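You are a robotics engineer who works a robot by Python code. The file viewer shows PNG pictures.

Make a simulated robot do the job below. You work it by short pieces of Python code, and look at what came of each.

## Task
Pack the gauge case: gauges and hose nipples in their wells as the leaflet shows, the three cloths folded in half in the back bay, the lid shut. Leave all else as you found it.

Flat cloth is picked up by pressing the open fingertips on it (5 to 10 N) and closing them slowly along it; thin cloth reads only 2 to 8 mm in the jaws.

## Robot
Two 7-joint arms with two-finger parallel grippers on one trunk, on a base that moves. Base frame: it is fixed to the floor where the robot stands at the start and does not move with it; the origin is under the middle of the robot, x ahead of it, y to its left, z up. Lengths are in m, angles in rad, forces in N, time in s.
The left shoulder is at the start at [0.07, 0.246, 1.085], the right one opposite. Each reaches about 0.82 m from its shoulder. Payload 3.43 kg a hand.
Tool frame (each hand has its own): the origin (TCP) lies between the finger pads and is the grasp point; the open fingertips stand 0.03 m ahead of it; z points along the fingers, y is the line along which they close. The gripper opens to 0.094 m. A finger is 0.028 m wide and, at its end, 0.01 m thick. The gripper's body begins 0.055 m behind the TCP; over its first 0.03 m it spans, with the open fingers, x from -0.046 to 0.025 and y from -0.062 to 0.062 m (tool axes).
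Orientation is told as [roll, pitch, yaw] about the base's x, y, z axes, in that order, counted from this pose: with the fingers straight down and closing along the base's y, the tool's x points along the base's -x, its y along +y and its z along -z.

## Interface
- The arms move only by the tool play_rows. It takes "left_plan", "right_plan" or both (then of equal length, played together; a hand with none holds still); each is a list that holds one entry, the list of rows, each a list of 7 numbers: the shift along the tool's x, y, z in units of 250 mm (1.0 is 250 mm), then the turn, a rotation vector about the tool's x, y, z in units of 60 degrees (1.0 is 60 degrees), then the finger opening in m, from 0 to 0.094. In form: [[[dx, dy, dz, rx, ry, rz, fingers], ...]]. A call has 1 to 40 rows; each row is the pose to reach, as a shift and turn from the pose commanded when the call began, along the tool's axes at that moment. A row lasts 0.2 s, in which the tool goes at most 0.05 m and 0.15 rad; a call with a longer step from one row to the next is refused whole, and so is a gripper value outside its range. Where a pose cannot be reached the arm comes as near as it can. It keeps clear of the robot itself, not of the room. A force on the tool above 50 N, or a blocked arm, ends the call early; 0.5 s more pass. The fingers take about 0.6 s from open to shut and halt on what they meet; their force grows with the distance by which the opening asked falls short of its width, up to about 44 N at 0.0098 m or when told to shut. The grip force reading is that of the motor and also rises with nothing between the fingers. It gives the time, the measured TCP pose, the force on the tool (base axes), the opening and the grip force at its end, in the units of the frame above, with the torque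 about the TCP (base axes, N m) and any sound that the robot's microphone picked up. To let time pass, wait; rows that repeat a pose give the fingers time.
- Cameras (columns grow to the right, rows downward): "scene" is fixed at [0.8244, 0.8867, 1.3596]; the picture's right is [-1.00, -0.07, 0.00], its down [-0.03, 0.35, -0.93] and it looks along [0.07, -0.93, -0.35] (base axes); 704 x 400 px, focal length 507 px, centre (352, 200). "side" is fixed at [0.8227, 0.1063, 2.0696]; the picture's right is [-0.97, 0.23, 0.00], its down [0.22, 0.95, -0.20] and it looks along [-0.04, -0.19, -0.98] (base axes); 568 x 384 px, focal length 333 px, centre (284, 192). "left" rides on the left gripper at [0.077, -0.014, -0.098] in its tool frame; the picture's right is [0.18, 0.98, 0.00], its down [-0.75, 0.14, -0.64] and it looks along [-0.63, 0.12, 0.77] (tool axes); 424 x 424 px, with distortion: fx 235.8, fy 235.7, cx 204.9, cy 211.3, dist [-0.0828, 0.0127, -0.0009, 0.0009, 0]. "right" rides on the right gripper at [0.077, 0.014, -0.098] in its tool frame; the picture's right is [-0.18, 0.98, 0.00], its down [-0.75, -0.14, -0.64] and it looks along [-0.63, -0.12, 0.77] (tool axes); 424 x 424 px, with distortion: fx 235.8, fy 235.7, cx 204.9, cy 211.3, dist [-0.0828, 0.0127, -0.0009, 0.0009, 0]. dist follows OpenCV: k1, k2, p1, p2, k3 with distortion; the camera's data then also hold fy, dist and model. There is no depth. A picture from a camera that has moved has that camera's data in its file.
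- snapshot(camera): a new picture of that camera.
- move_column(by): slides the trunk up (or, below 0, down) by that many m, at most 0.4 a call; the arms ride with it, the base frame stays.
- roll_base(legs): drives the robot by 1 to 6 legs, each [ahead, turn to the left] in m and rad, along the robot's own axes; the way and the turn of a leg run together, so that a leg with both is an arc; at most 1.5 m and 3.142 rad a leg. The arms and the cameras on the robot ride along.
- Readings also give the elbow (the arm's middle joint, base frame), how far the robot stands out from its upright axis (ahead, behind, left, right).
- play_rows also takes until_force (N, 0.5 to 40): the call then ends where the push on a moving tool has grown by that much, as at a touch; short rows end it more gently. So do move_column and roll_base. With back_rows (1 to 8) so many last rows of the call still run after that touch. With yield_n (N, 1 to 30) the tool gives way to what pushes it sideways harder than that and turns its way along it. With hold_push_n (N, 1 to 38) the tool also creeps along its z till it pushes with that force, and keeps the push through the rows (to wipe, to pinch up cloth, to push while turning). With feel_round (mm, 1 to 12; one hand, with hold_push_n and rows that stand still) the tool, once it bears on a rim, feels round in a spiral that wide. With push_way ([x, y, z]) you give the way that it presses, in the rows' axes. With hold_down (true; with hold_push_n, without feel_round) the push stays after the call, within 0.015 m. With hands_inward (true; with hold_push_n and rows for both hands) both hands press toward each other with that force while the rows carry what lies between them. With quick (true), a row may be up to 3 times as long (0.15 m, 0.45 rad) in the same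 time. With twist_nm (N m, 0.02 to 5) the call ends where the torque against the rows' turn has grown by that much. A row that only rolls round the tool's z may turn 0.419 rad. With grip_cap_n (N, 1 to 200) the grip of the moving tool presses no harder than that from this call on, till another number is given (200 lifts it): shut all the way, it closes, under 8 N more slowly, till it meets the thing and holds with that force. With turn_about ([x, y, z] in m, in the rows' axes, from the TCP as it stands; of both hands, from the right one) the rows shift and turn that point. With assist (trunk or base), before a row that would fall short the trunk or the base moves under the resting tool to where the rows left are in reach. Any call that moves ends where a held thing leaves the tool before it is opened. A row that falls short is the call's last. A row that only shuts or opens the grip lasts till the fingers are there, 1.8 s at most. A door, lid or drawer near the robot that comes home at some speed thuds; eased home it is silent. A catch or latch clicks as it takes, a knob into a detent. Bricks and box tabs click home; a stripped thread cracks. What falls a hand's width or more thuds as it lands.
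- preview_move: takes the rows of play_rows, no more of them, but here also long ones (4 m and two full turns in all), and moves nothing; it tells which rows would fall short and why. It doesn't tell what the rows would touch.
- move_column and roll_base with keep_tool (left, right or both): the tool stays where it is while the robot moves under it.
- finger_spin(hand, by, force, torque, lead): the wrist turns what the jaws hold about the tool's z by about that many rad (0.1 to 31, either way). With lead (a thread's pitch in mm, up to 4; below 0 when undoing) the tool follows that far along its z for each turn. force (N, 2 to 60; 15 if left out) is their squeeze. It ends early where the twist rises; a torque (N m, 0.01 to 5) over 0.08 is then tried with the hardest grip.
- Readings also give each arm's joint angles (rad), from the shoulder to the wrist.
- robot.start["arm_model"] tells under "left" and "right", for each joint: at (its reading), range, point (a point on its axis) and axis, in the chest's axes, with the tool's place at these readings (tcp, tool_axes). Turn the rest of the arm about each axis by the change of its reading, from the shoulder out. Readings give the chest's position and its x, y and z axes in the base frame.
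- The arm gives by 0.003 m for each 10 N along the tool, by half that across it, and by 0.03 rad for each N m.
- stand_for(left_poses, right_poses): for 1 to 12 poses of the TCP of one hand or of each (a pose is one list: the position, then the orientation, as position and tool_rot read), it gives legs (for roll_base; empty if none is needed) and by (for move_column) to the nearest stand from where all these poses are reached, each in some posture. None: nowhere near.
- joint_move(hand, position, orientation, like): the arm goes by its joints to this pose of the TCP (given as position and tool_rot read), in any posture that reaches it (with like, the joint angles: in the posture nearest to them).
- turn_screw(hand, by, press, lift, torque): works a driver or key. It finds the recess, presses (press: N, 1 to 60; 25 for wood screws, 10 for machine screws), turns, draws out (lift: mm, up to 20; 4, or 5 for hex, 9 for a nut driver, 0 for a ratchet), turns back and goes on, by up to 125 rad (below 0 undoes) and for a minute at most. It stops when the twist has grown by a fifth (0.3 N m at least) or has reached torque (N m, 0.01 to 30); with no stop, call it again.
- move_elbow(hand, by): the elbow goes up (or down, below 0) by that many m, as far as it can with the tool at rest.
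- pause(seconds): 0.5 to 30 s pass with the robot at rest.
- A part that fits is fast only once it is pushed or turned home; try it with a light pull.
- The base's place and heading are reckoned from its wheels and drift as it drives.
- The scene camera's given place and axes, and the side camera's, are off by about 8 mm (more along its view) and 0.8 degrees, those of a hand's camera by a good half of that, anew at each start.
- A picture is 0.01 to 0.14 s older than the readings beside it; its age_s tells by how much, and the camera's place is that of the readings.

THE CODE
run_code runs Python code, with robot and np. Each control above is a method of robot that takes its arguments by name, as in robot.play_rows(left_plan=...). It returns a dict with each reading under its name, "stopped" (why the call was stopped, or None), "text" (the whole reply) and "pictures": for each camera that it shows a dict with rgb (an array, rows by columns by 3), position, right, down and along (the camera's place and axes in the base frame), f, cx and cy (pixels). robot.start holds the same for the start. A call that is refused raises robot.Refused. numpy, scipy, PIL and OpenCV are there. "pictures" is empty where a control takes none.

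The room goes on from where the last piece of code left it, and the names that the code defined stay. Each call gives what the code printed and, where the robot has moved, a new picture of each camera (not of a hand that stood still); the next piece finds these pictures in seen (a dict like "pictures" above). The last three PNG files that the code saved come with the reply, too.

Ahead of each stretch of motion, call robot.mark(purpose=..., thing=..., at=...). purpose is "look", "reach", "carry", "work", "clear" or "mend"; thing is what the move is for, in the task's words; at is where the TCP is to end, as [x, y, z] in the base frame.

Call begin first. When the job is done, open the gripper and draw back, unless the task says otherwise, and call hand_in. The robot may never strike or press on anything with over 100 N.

Request:
begin()

```text
The code runs in /workdir/runs/start0.
clock: 0.0
left_position: [0.4972, -0.0486, 1.1699]
left_tool_rot: [0.0, 0.0, 0.0]
left_force: [0.0, 0.0, 0.0]
left_wrist_torque: [0.0, 0.0, 0.0]
left_opening: 0.094
left_grasp_force: 0.0
left_joint angles: [2.588, -0.26, 0.651, 0.908, 0.524, -2.014, 1.34]
left_elbow: [0.235, 0.154, 1.307]
right_position: [0.3793, -0.4478, 1.2008]
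right_tool_rot: [0.0, 0.0, 0.0]
right_force: [0.0, 0.0, 0.0]
right_wrist_torque: [0.0, 0.0, 0.0]
right_opening: 0.094
right_grasp_force: 0.1
right_joint angles: [2.815, -0.304, -1.009, 1.597, 1.086, -1.976, -0.305]
right_elbow: [0.176, -0.183, 1.349]
trunk travel left (down, up): [-0.665, 0.175]
robot x, y, heading: [0.0029, 0.0027, -0.001]
stands out: [0.55, 0.27, 0.31, 0.51]
chest position: [0.0002, -0.0001, 1.085]
chest axes: [[1.0, 0.0, -0.0002], [0.0, 1.0, 0.0001], [0.0002, -0.0001, 1.0]]
at 0 s; pictures: scene, right, left, side
```

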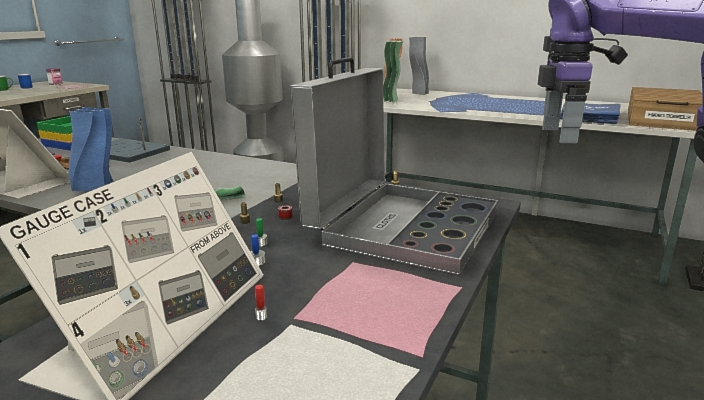

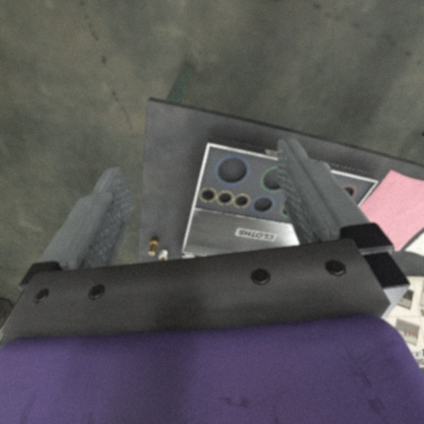

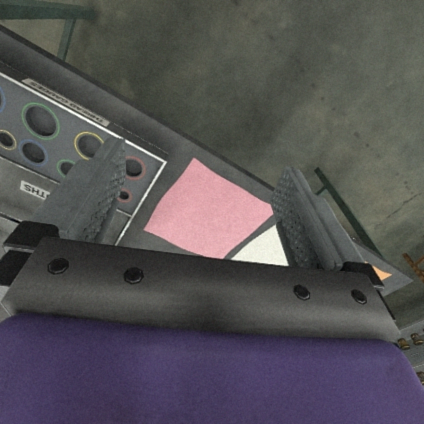

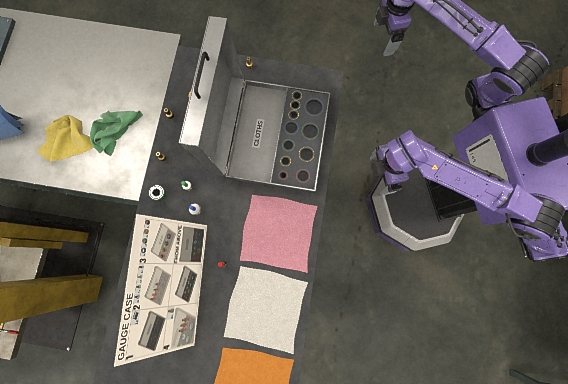

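```python
from PIL import Image
import cv2
print(robot.start.keys())
P=robot.start['pictures']
for k,v in P.items():
    print(k,{a:b for a,b in v.items() if a!='rgb'})
def save(img,name,box=None,s=3):
    im=Image.fromarray(img)
    if box: im=im.crop(box)
    im=im.resize((int(im.width*s),int(im.height*s)),Image.BICUBIC)
    im.save(name)
save(P['scene']['rgb'],'a.png',(0,140,280,400),5)
save(P['side']['rgb'],'b.png',(100,0,350,384),4)
save(P['scene']['rgb'],'c.png',(200,130,520,340),4)
print(robot.start['arm_model'])
```

```text
dict_keys(['stopped', 'text', 'clock', 'left_position', 'left_tool_rot', 'left_force', 'left_wrist_torque', 'left_opening', 'left_grasp_force', 'left_joint angles', 'left_elbow', 'right_position', 'right_tool_rot', 'right_force', 'right_wrist_torque', 'right_opening', 'right_grasp_force', 'right_joint angles', 'right_elbow', 'trunk travel left (down, up)', 'robot x, y, heading', 'stands out', 'chest position', 'chest axes', 'pictures', 'arm_model'])
scene {'position': array([0.8244, 0.8867, 1.3596]), 'right': array([-0.9974, -0.0727,  0.    ]), 'down': array([-0.0258,  0.3541, -0.9349]), 'along': array([ 0.0679, -0.9324, -0.355 ]), 'f': 507.1, 'cx': 352.0, 'cy': 200.0, 'age_s': 0.092}
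right {'position': array([ 0.3028, -0.4337,  1.2995]), 'right': array([ 0.1833,  0.983 , -0.0013]), 'down': array([ 0.7538, -0.1397,  0.6421]), 'along': array([ 0.631 , -0.1186, -0.7666]), 'f': 235.8, 'cx': 204.9, 'cy': 211.3, 'fy': 235.7, 'dist': array([-0.0828,  0.0127, -0.0009,  0.0009,  0.    ]), 'model': 'radial', 'age_s': 0.096}
left {'position': array([ 0.4209, -0.0632,  1.2674]), 'right': array([-1.845e-01,  9.828e-01, -9.000e-04]), 'down': array([0.7538, 0.1421, 0.6415]), 'along': array([ 0.6306,  0.1176, -0.7672]), 'f': 235.8, 'cx': 204.9, 'cy': 211.3, 'fy': 235.7, 'dist': array([-0.0828,  0.0127, -0.0009,  0.0009,  0.    ]), 'model': 'radial', 'age_s': 0.1}
side {'position': array([0.8227, 0.1063, 2.0696]), 'right': array([-0.9739,  0.2268,  0.    ]), 'down': array([ 0.2223,  0.9546, -0.1985]), 'along': array([-0.045 , -0.1933, -0.9801]), 'f': 333.3, 'cx': 284.0, 'cy': 192.0, 'age_s': 0.077}
{'left': {'at': [2.58832, -0.2604, 0.65136, 0.90809, 0.5243, -2.01411, 1.34041], 'range': [[-1.15192, 2.96706], [-0.40143, 2.56563], [-2.56563, 2.56563], [0.03491, 2.51327], [-2.86234, 2.86234], [-2.86234, 2.86234], [-3.00197, 3.00197]], 'point': [[0.0698, 0.1772, 0.0001], [0.0698, 0.2464, 0.0001], [0.1139, 0.224, 0.0715], [0.2344, 0.1545, 0.2218], [0.319, 0.0928, 0.2588], [0.4966, -0.0483, 0.2752], [0.4967, -0.0483, 0.2202]], 'axis': [[0.0, -1.0, 0.0001], [-0.851, 0.0, 0.5252], [-0.5075, 0.2574, -0.8223], [0.6235, 0.7684, -0.1443], [-0.7811, 0.6202, -0.0721], [-0.8433, -0.1975, 0.4999], [-0.0004, 0.0004, 1.0]], 'slides': [False, False, False, False, False, False, False], 'tcp': [0.4967, -0.0484, 0.0852], 'tool_axes': [[-1.0, 0.0, -0.0004], [0.0, 1.0, -0.0004], [0.0004, -0.0004, -1.0]]}, 'right': {'at': [2.81504, -0.30439, -1.00845, 1.5961, 1.08629, -1.97589, -0.30491], 'range':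 [[-1.15192, 2.96706], [-0.40143, 2.56563], [-2.56563, 2.56563], [0.03491, 2.51327], [-2.86234, 2.86234], [-2.86234, 2.86234], [-3.00197, 3.00197]], 'point': [[0.0698, -0.177, 0.0001], [0.0698, -0.2462, 0.0001], [0.0963, -0.2201, 0.0786], [0.1757, -0.1833, 0.2638], [0.2471, -0.2622, 0.2956], [0.3787, -0.4475, 0.3061], [0.3787, -0.4475, 0.2511]], 'axis': [[0.0, -1.0, 0.0001], [0.9472, 0.0, -0.3206], [0.3059, 0.2998, 0.9036], [0.7501, 0.5086, -0.4226], [0.5784, -0.8145, 0.0463], [-0.2589, -0.8264, -0.5], [0.001, -0.0006, -1.0]], 'slides': [False, False, False, False, False, False, False], 'tcp': [0.3789, -0.4476, 0.1161], 'tool_axes': [[-1.0, -0.0007, -0.001], [-0.0007, 1.0, -0.0006], [0.001, -0.0006, -1.0]]}}
at 0 s; pictures: a.png, b.png, c.png
```

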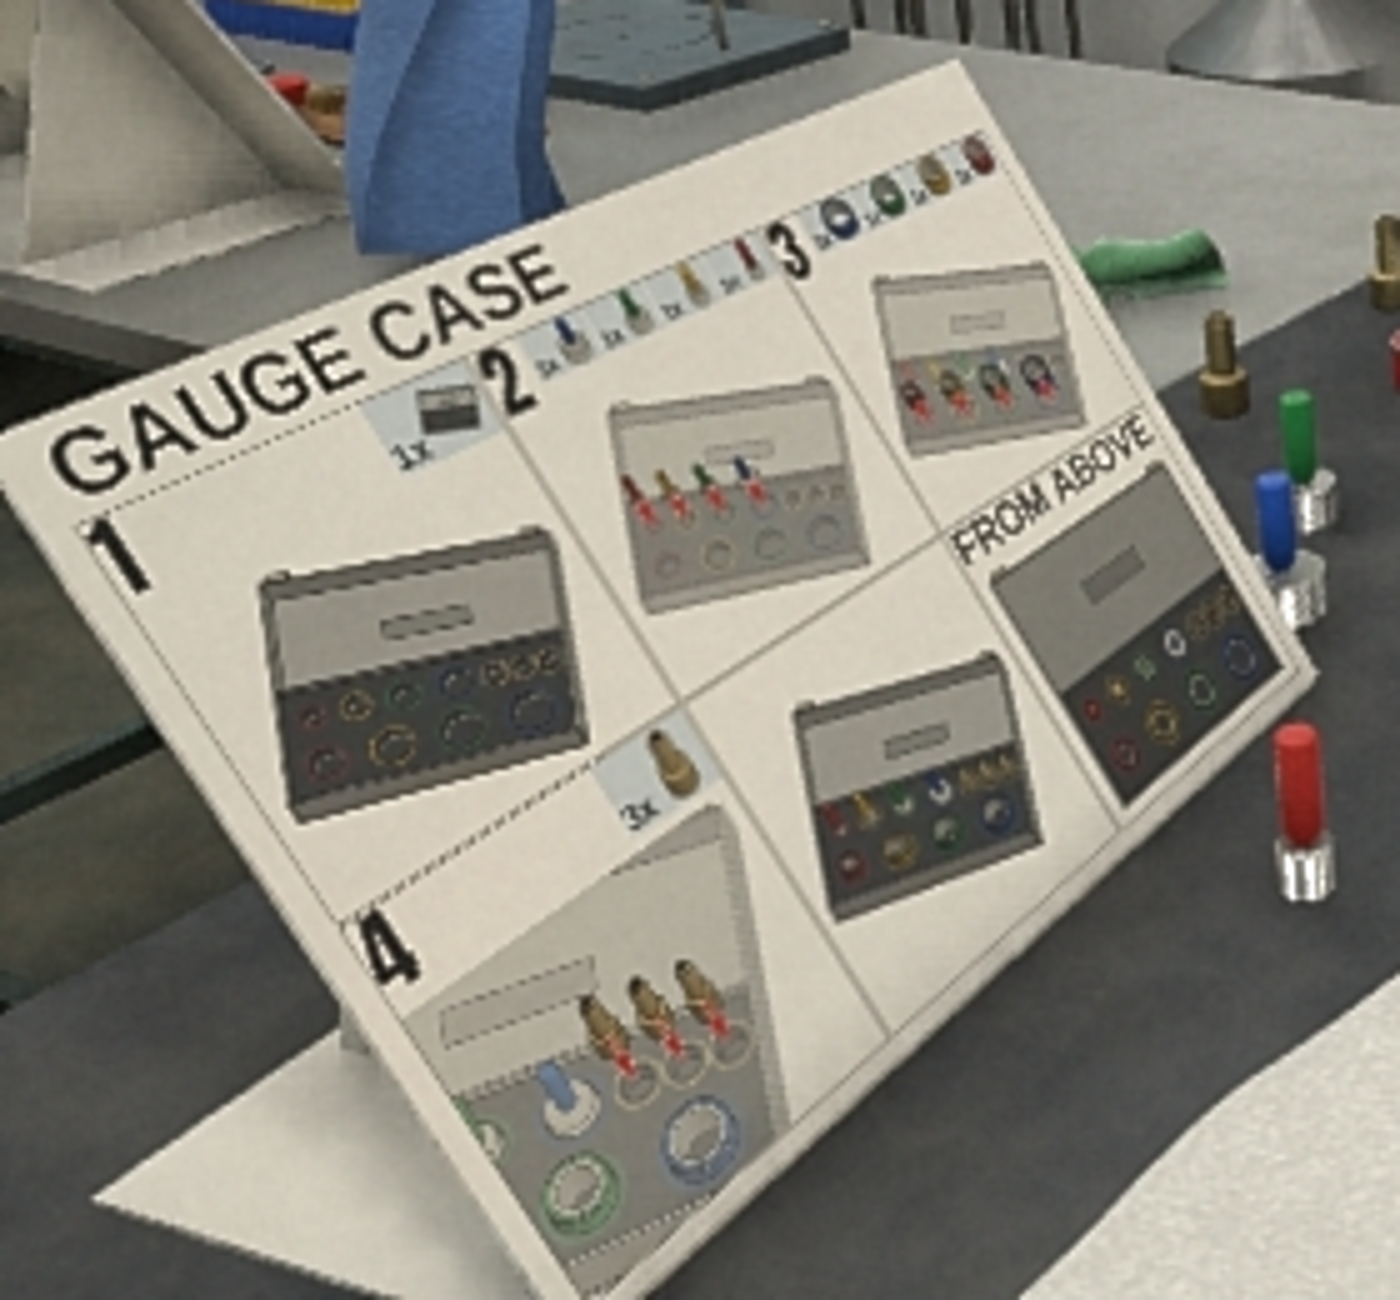

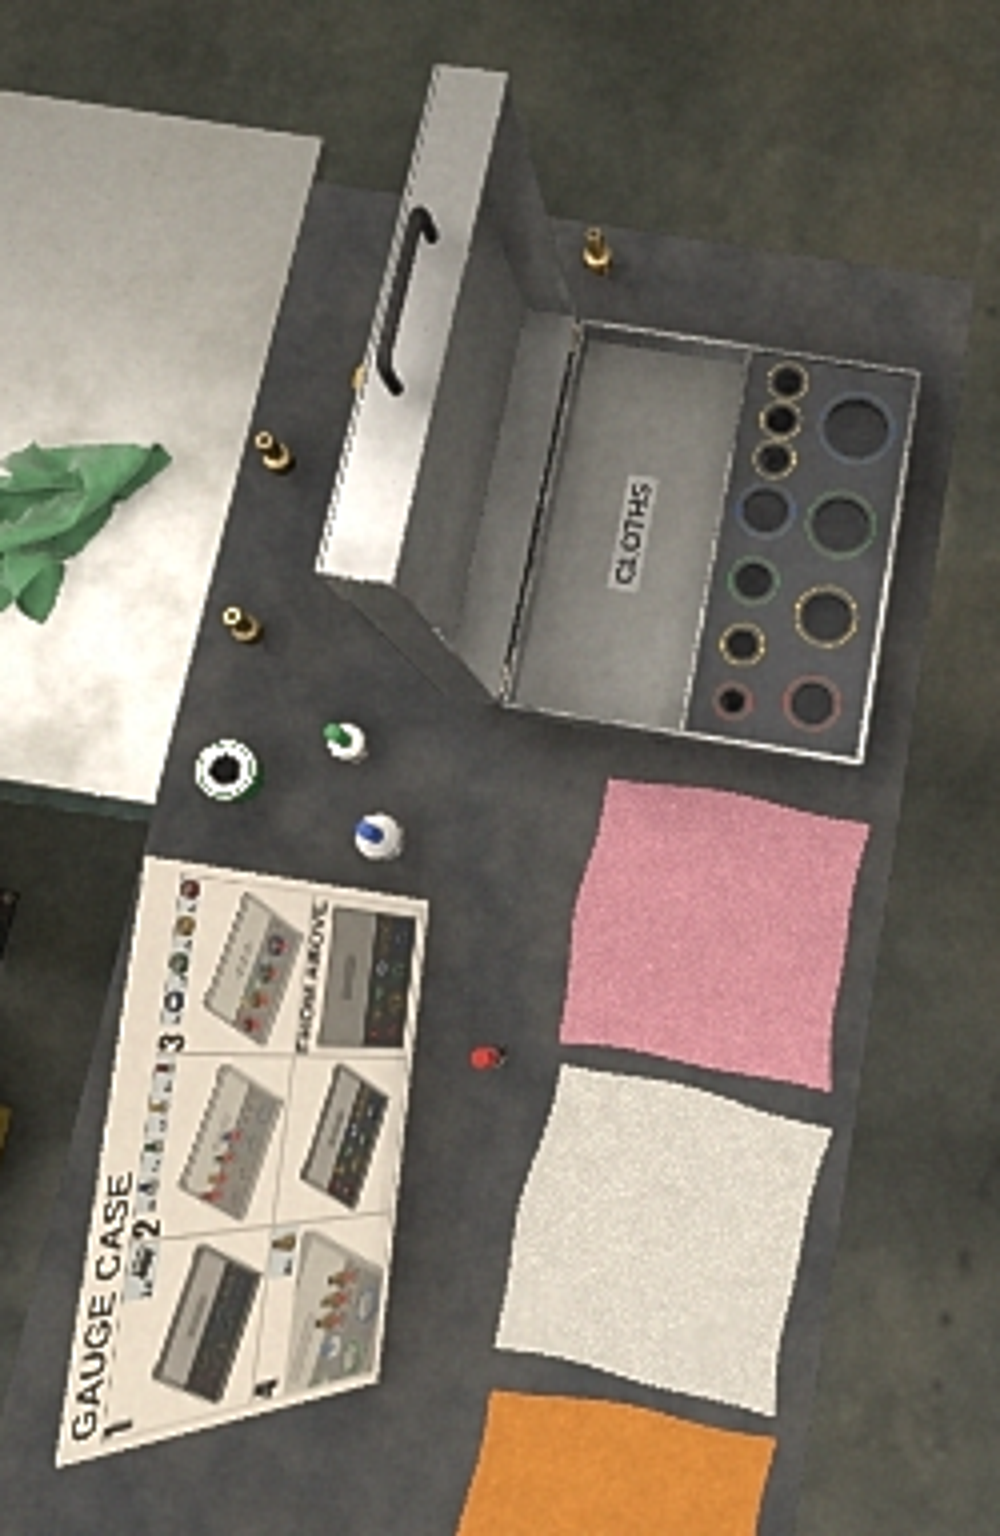

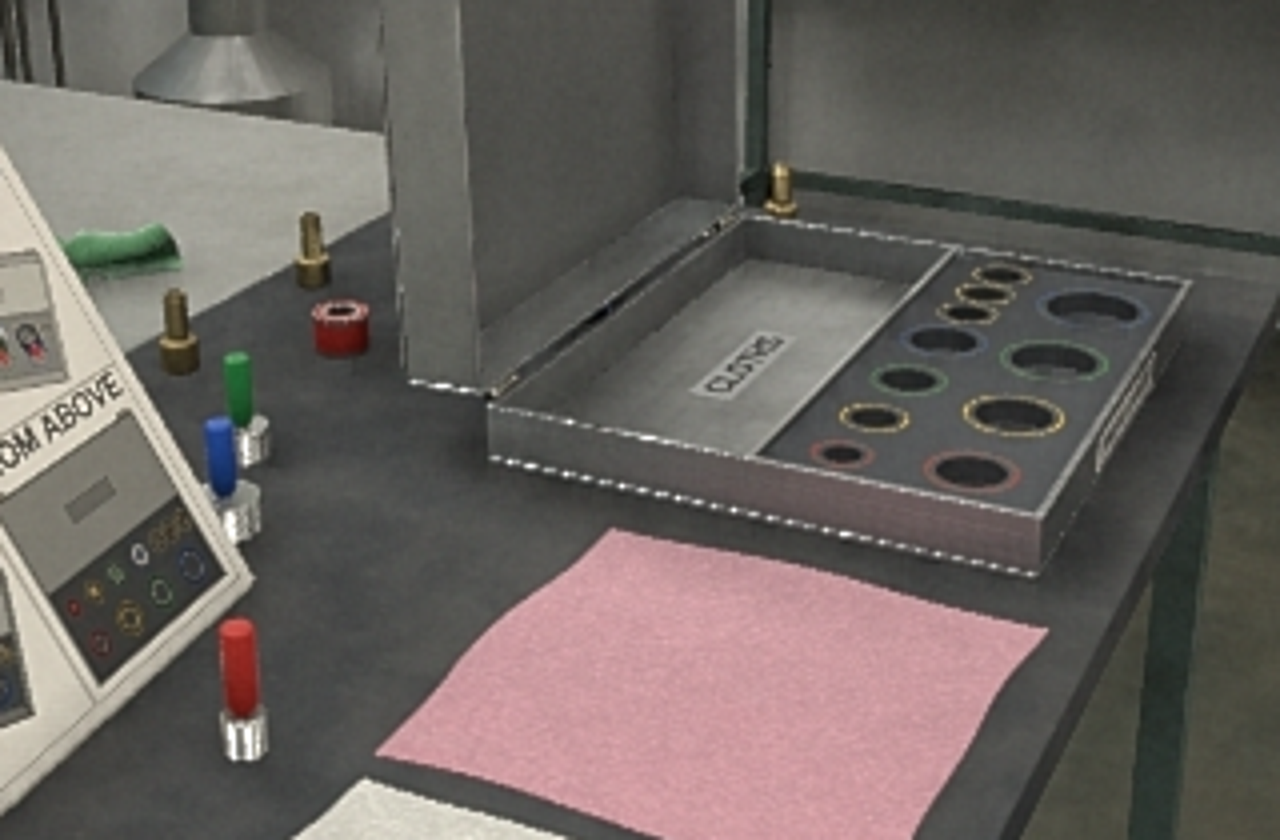

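```python
from scipy.spatial.transform import Rotation as Rot
def ray(c,u,v):
    if 'dist' in c:
        K=np.array([[c['f'],0,c['cx']],[0,c['fy'],c['cy']],[0,0,1]])
        x,y=cv2.undistortPointsIter(np.array([[[u,v]]],float),K,np.array(c['dist']),None,None,(cv2.TERM_CRITERIA_COUNT|cv2.TERM_CRITERIA_EPS,50,1e-9))[0,0]
    else:
        x=(u-c['cx'])/c['f'];y=(v-c['cy'])/c['f']
    d=np.array(c['along'])+x*np.array(c['right'])+y*np.array(c['down'])
    return np.array(c['position'],float),d/np.linalg.norm(d)
def onz(c,u,v,z):
    o,d=ray(c,u,v); return o+d*(z-o[2])/d[2]
def proj(c,p):
    q=np.atleast_2d(np.array(p,float))-c['position']
    x=q@c['right']/(q@c['along']); y=q@c['down']/(q@c['along'])
    if 'dist' in c:
        k1,k2,p1,p2,k3=c['dist']; r2=x*x+y*y; s=1+k1*r2+k2*r2*r2+k3*r2**3
        x,y=x*s+2*p1*x*y+p2*(r2+2*x*x), y*s+p1*(r2+2*y*y)+2*p2*x*y
    out=np.stack([c['cx']+c['f']*x,c['cy']+c.get('fy',c['f'])*y],-1)
    return out[0] if np.ndim(p)==1 else out
def tri(*obs):
    A=np.zeros((3,3));b=np.zeros(3);R=[]
    for c,u,v in obs:
        o,d=ray(c,u,v);M=np.eye(3)-np.outer(d,d);A+=M;b+=M@o;R.append((M,o))
    p=np.linalg.solve(A,b)
    return p,[round(float(np.linalg.norm(M@(p-o))),4) for M,o in R]
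np.set_printoptions(precision=4,suppress=True,linewidth=160)
sc=P['scene'];sd=P['side']
def S(x,y): return (sc,200+x/4,130+y/4)
def D(x,y): return (sd,100+x/4,y/4)
pts={'pink far-right':(S(613,530),D(610,780)),'pink near-right':(S(1048,630),D(869,826)),'pink far-left':(S(377,752),D(561,1042)),
'white far-right':(S(366,780),D(563,1066)),
'case near-left top':(S(1040,515),D(861,763)),'case near-right top':(S(1190,283),D(919,373)),'case far-left top':(S(490,403),D(504,706)),'case far-right':(S(745,215),D(581,323)),
'red ring well':(S(972,471),D(812,704)),'blue ring well':(S(1092,308),D(857,428)),'red plug well':(S(842,454),D(733,701)),
'red plug top':(S(236,622),D(483,1057)),'green top':(S(236,355),D(333,734)),'blue top':(S(219,421),D(366,830)),'nip1':(S(175,291),D(233,617)),'nip2':(S(310,214),D(265,440)),'nip3':(S(782,165),D(594,235)),
'lid top':((sc,311,87),D(392,583)),'lid top back':((sc,291.5,86),D(318,571)),'lid top r':((sc,383,69),D(507,73))}
for k,v in pts.items(): print(k,*tri(*v))
save(P['right']['rgb'],'a.png',None,3)
save(P['left']['rgb'],'b.png',None,3)
save(P['side']['rgb'],'c.png',(140,10,280,220),6)
```

```text
pink far-right [ 0.8917 -0.1586  0.8066] [0.0059, 0.0059]
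pink near-right [ 0.6577 -0.0586  0.8096] [0.0038, 0.0038]
pink far-left [0.9878 0.0738 0.8064] [0.006, 0.006]
white far-right [0.9898 0.0954 0.8056] [0.0054, 0.0054]
case near-left top [ 0.6568 -0.1129  0.8492] [0.005, 0.005]
case near-right top [ 0.5043 -0.4844  0.8475] [0.0059, 0.0059]
case far-left top [ 0.9729 -0.2424  0.8466] [0.0064, 0.0064]
case far-right [ 0.8206 -0.6149  0.8452] [0.0059, 0.0059]
red ring well [ 0.6868 -0.1801  0.8417] [0.0048, 0.0048]
blue ring well [ 0.5781 -0.4436  0.8423] [0.0063, 0.0063]
red plug well [ 0.7599 -0.2002  0.8402] [0.0056, 0.0056]
red plug top [1.05   0.0732 0.8738] [0.0076, 0.0076]
green top [ 1.1291 -0.2441  0.8726] [0.0071, 0.0071]
blue top [ 1.1152 -0.149   0.8722] [0.0073, 0.0073]
nip1 [ 1.206  -0.3818  0.8594] [0.0074, 0.0074]
nip2 [ 1.1488 -0.5547  0.8575] [0.0079, 0.0079]
nip3 [ 0.7899 -0.6977  0.8607] [0.0077, 0.0077]
lid top [ 0.9912 -0.2466  1.1935] [0.0071, 0.0071]
lid top back [ 1.0394 -0.2673  1.1921] [0.0066, 0.0066]
lid top r [ 0.8367 -0.6235  1.193 ] [0.0076, 0.0076]
at 0 s; pictures: a.png, b.png, c.png
```

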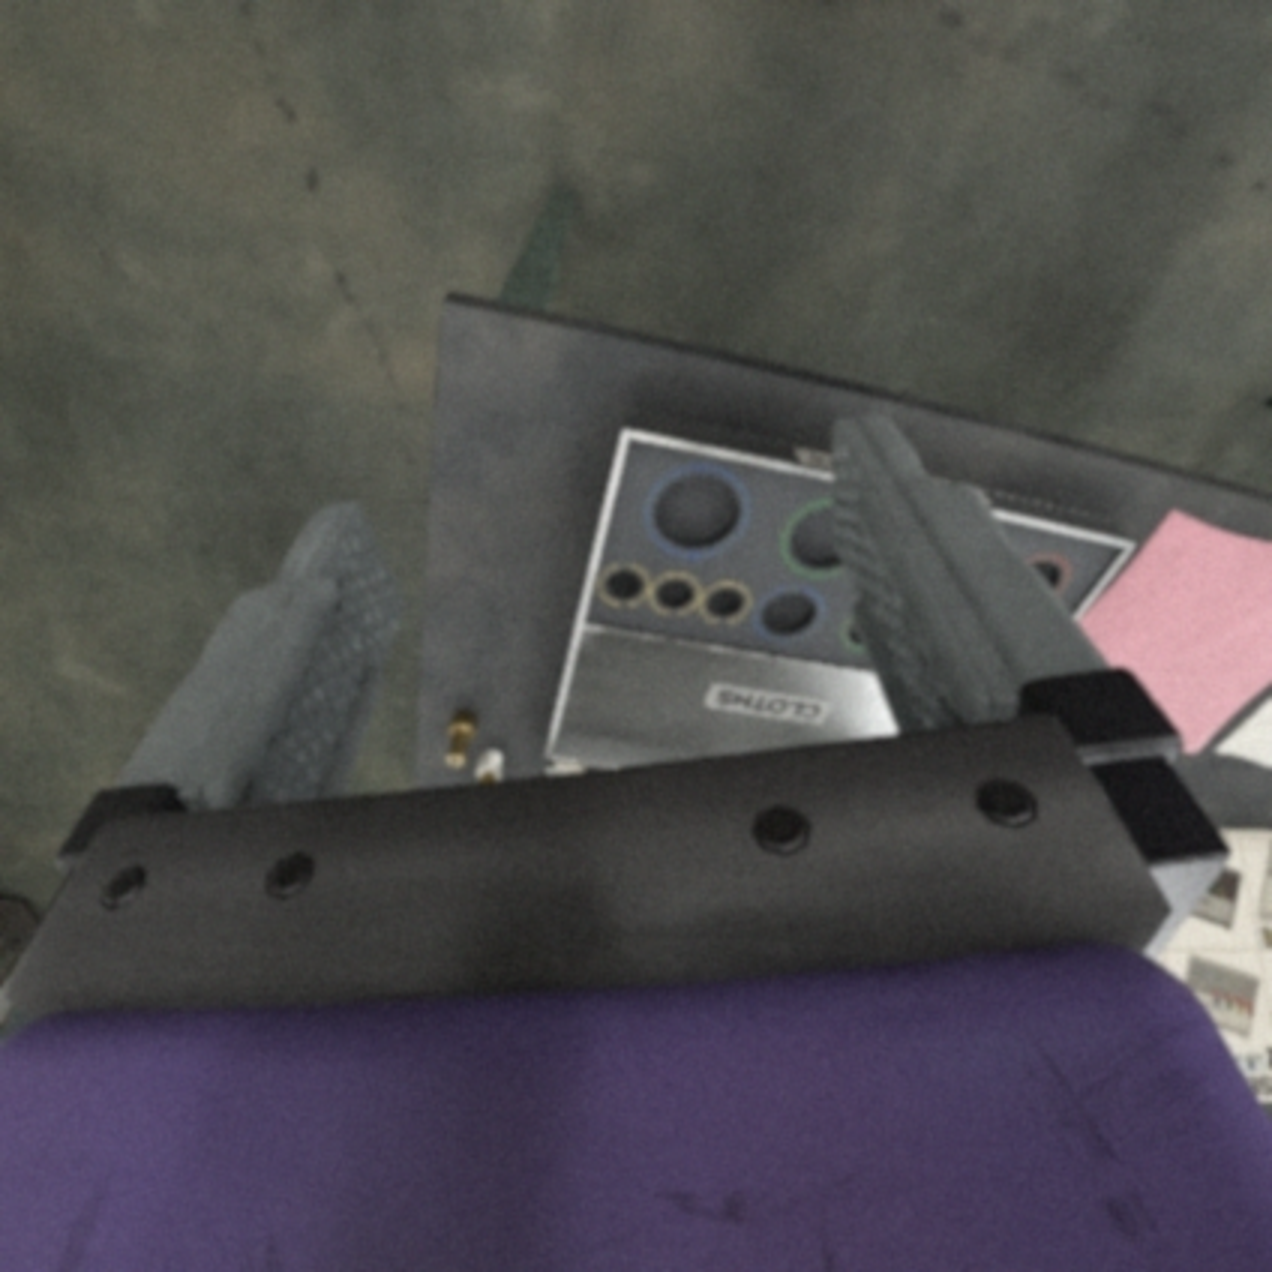

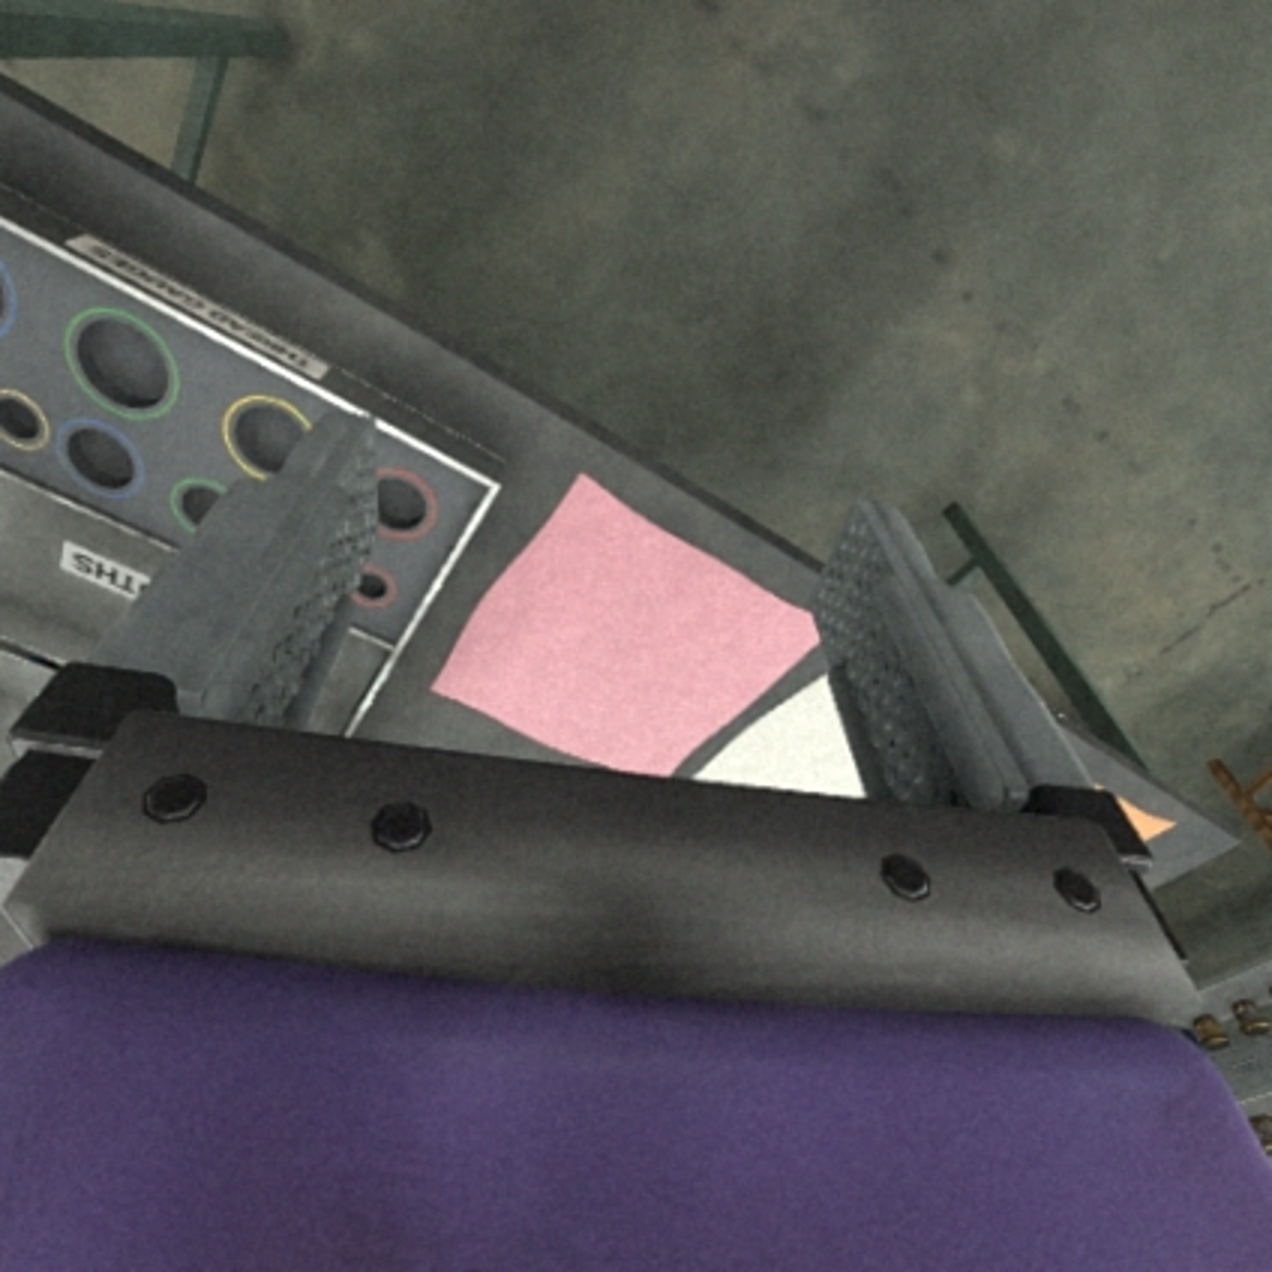

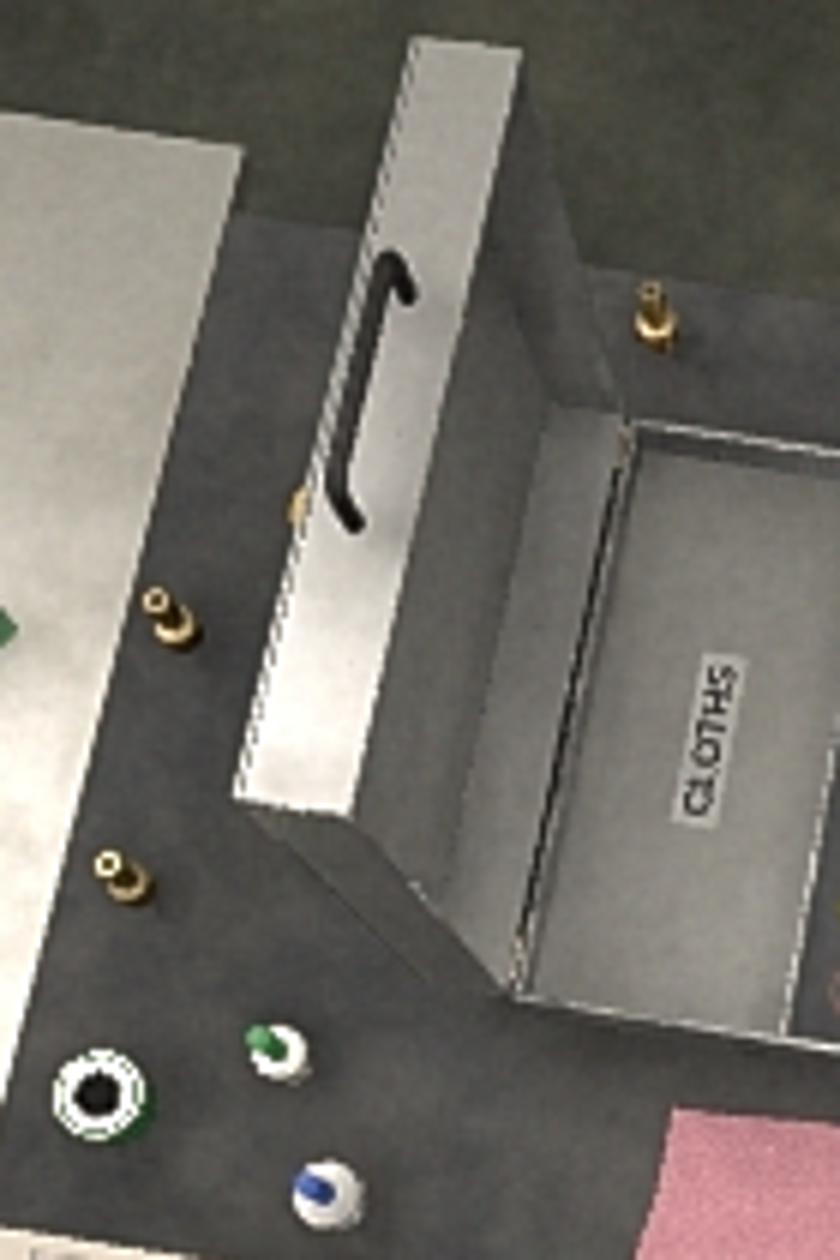

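```python
from scipy.optimize import least_squares
def adj(c,x):
    c=dict(c);R=Rot.from_rotvec(x[3:6]).as_matrix()
    c['position']=np.array(c['position'])+x[:3]
    for k in('right','down','along'): c[k]=R@np.array(c[k])
    return c
obs={}
for k,v in pts.items():
    obs[k]=[('scene',v[0][1],v[0][2]),('side',v[1][1],v[1][2])]
def Rr(x,y): return ('right',x/3,y/3)
def Ll(x,y): return ('left',x/3,y/3)
obs['pink near-right']+=[Rr(1175,510),Ll(583,473)]
obs['pink far-right']+=[Ll(431,689)]
obs['case near-left top']+=[Rr(1132,545),Ll(498,486)]
obs['case near-right top']+=[Rr(625,430)]
obs['case far-right']+=[Rr(549,757)]
obs['blue ring well']+=[Rr(697,511)]
obs['red plug well']+=[Ll(370,586)]
obs['nip3']+=[Rr(455,762)]
def s_(x,y): return ('scene',200+x/4,130+y/4)
def d_(x,y): return ('side',100+x/4,y/4)
obs['green ring well']=[s_(1054,360),d_(841,524),Ll(122,364)]
obs['blue plug well']=[s_(944,341),d_(766,510),Ll(100,457),Rr(790,613)]
obs['n1']=[s_(1003,275),d_(788,381),Rr(625,585)]
obs['n2']=[s_(985,294),d_(780,420),Rr(676,593)]
obs['n3']=[s_(968,313),d_(774,459),Rr(725,602)]
obs['green plug well']=[s_(909,379),d_(752,580)]
obs['yellow plug well']=[s_(874,417),d_(742,644)]
obs['yellow ring well']=[s_(1013,415),d_(826,617)]
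obs['table nr']=[('scene',521,201.5),d_(972,281),Rr(448,303)]
names=list(obs);cams=['scene','side','left','right']
def res(x):
    C={n:adj(P[n],x[6*i:6*i+6]) for i,n in enumerate(cams)};r=[]
    for j,n in enumerate(names):
        p=x[24+3*j:27+3*j]
        for cn,u,v in obs[n]: r+=list((proj(C[cn],p)-[u-.5,v-.5])/0.6)
    for i,n in enumerate(cams):
        s=1 if i<2 else .55
        r+=list(x[6*i:6*i+3]/(0.006*s))+list(x[6*i+3:6*i+6]/(0.009*s))
    return np.array(r)
x0=np.r_[np.zeros(24),np.concatenate([tri(*[(P[c],u,v) for c,u,v in obs[n]])[0] for n in names])]
sol=least_squares(res,x0,loss='soft_l1');x=sol.x
print(x[:24].reshape(4,6),np.sqrt(np.mean(res(x)**2)))
W0={n:x[24+3*j:27+3*j] for j,n in enumerate(names)}
for n in names: print(n,W0[n])
C0={n:adj(P[n],x[6*i:6*i+6]) for i,n in enumerate(cams)}
corr0=x[:24].reshape(4,6).copy()
save(P['side']['rgb'],'c.png',(330,0,568,300),4)
```

```text
[[-0.0049 -0.0014 -0.0025 -0.0034 -0.0005 -0.0122]
 [-0.0013  0.0032  0.0033  0.0098  0.0026 -0.0062]
 [ 0.0011  0.0003 -0.0005  0.0022  0.0001 -0.0011]
 [ 0.0005 -0.0007  0.0003 -0.0002  0.0003  0.0013]] 0.30771453528019826
pink far-right [ 0.8806 -0.1436  0.8192]
pink near-right [ 0.6495 -0.043   0.8208]
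pink far-left [0.977  0.0856 0.8196]
white far-right [0.9787 0.1071 0.8189]
case near-left top [ 0.649  -0.098   0.8585]
case near-right top [ 0.4949 -0.4646  0.857 ]
case far-left top [ 0.9597 -0.2274  0.8586]
case far-right [ 0.8061 -0.5936  0.857 ]
red ring well [ 0.6779 -0.1639  0.8522]
blue ring well [ 0.5679 -0.4247  0.8517]
red plug well [ 0.7502 -0.1842  0.8513]
red plug top [1.0392 0.0837 0.8853]
green top [ 1.1137 -0.2305  0.8848]
blue top [ 1.1011 -0.1366  0.8841]
nip1 [ 1.1878 -0.366   0.8729]
nip2 [ 1.1299 -0.5348  0.8716]
nip3 [ 0.7762 -0.6746  0.874 ]
lid top [ 0.9786 -0.2357  1.1988]
lid top back [ 1.0259 -0.2564  1.1978]
lid top r [ 0.8225 -0.6056  1.199 ]
green ring well [ 0.608  -0.3308  0.8522]
blue plug well [ 0.675  -0.3613  0.8515]
n1 [ 0.622  -0.4872  0.8524]
n2 [ 0.6385 -0.4494  0.8512]
n3 [ 0.6542 -0.4119  0.8513]
green plug well [ 0.7035 -0.2961  0.8513]
yellow plug well [ 0.7286 -0.2363  0.8516]
yellow ring well [ 0.6447 -0.2437  0.8518]
table nr [ 0.4032 -0.5646  0.8198]
at 0 s; pictures: c.png
```

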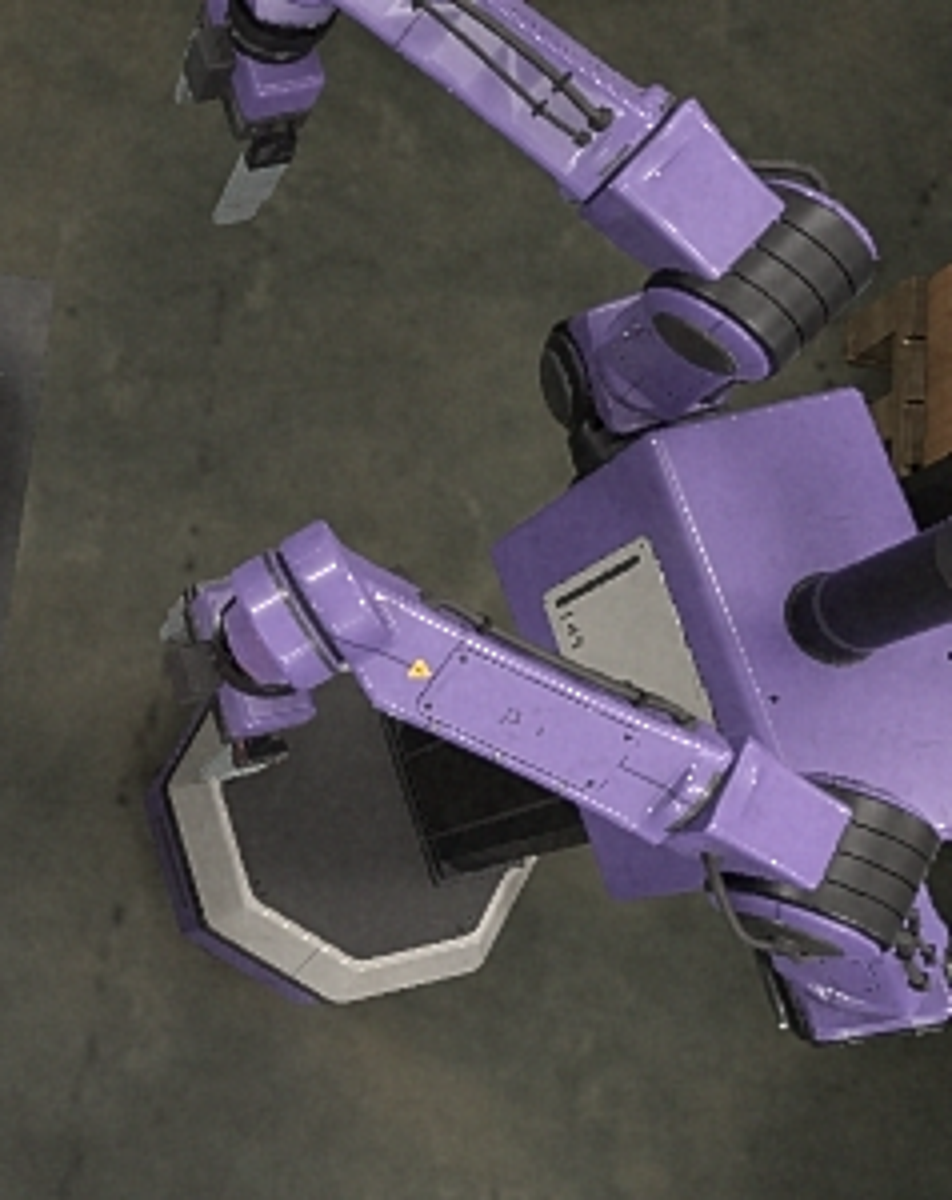

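```python
a=W0['case far-left top']-W0['case near-left top']+W0['case far-right']-W0['case near-right top']
b=W0['case near-left top']-W0['case near-right top']+W0['case far-left top']-W0['case far-right']
print(np.arctan2(a[1],a[0]),np.arctan2(b[1],b[0])-np.pi/2,np.linalg.norm(a)/2,np.linalg.norm(b)/2)
TH=np.mean([np.arctan2(a[1],a[0]),np.arctan2(b[1],b[0])-np.pi/2])
O=np.r_[W0['case near-left top'][:2],0]
RT=Rot.from_euler('z',TH).as_matrix()
def toT(p): return (np.array(p)-O)@RT
def frT(q): return np.array(q)@RT.T+O
for n in names: print(n,toT(W0[n]))
def ortho(c,z,ur,vr,ppm,f=None):
    f=f or frT
    us=np.arange(ur[1],ur[0],-1/ppm);vs=np.arange(vr[1],vr[0],-1/ppm)
    U,V=np.meshgrid(us,vs,indexing='ij');Q=np.stack([U,V,np.full_like(U,z)],-1).reshape(-1,3)
    px=proj(c,f(Q)).astype(np.float32).reshape(len(us),len(vs),2)
    return cv2.remap(c['rgb'],px[...,0],px[...,1],cv2.INTER_CUBIC)
def grid(im,ur,vr,ppm,st=0.1):
    im=im.copy()
    for u in np.arange(np.ceil(ur[0]/st)*st,ur[1],st):
        y=int(round((ur[1]-u)*ppm));cv2.line(im,(0,y),(im.shape[1],y),(0,255,255),1);cv2.putText(im,'%.2f'%u,(2,y-2),0,.45,(255,255,0),1)
    for v in np.arange(np.ceil(vr[0]/st)*st,vr[1],st):
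        x=int(round((vr[1]-v)*ppm));cv2.line(im,(x,0),(x,im.shape[0]),(0,255,255),1);cv2.putText(im,'%.2f'%v,(x+2,12),0,.45,(255,255,0),1)
    return im
ur=(-.7,1.0);vr=(-1.0,1.0)
Image.fromarray(grid(ortho(C0['side'],.82,ur,vr,750),ur,vr,750)).save('a.png')
ur=(-.3,1.0);vr=(-1.0,0.8)
Image.fromarray(grid(ortho(C0['scene'],.82,ur,vr,750),ur,vr,750)).save('b.png')
print('robot',toT([0,0,0]))
print('yellow plug',toT(onz(C0['right'],490/3,760/3,.83)),'nip3',toT(onz(C0['right'],463/3,722/3,.83)))
print('red ring',toT(onz(C0['scene'],200+340/4-.5,130+312/4-.5,.845)),'yellow?',toT(onz(C0['side'],140+300/6,10+505/6,.845)),'green ring',toT(onz(C0['side'],140+98/6-.5,10+1093/6-.5,.845)))
for px in [(370,200),(375,231),(413,250),(450,242)]: print(onz(C0['side'],*px,.2))
print('chest',onz(C0['side'],453,137,.95),onz(C0['side'],482,224,.95))
```

```text
-0.39381061457671496 -0.39757227884950375 0.3367535550387719 0.397453070482396
pink far-right [0.2313 0.0471 0.8192]
pink near-right [-0.0207  0.0509  0.8208]
pink far-left [0.2319 0.2958 0.8196]
white far-right [0.2252 0.3163 0.8189]
case near-left top [0.     0.     0.8585]
case near-right top [-0.0009 -0.3977  0.857 ]
case far-left top [0.3366 0.0003 0.8586]
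case far-right [ 0.336  -0.3968  0.857 ]
red ring well [ 0.0521 -0.0497  0.8522]
blue ring well [ 0.0512 -0.3328  0.8517]
red plug well [ 0.1266 -0.0405  0.8513]
red plug top [0.2901 0.318  0.8853]
green top [0.4799 0.0568 0.8848]
blue top [0.4321 0.1386 0.8841]
nip1 [ 0.6005 -0.0397  0.8729]
nip2 [ 0.6121 -0.2177  0.8716]
nip3 [ 0.3397 -0.4831  0.874 ]
lid top [ 0.3572 -0.      1.1988]
lid top back [ 0.4089 -0.0009  1.1978]
lid top r [ 0.3557 -0.4016  1.199 ]
green ring well [ 0.0519 -0.2306  0.8522]
blue plug well [ 0.1255 -0.233   0.8515]
n1 [ 0.1251 -0.3696  0.8524]
n2 [ 0.1258 -0.3284  0.8512]
n3 [ 0.1258 -0.2877  0.8513]
green plug well [ 0.1266 -0.1618  0.8513]
yellow plug well [ 0.1268 -0.097   0.8516]
yellow ring well [ 0.0523 -0.1361  0.8518]
table nr [-0.0469 -0.5253  0.8198]
robot [-0.6366 -0.1598  0.    ]
yellow plug [ 0.3875 -0.4508  0.83  ] nip3 [ 0.3362 -0.4821  0.83  ]
red ring [ 0.5203 -0.1153  0.845 ] yellow? [ 0.5432 -0.3078  0.845 ] green ring [0.5854 0.0988 0.845 ]
[ 0.2622 -0.0813  0.2   ]
[0.2843 0.0945 0.2   ]
[0.1088 0.2444 0.2   ]
[-0.1056  0.2505  0.2   ]
chest [ 0.1352 -0.1545  0.95  ] [0.1407 0.162  0.95  ]
at 0 s; pictures: a.png, b.png
```

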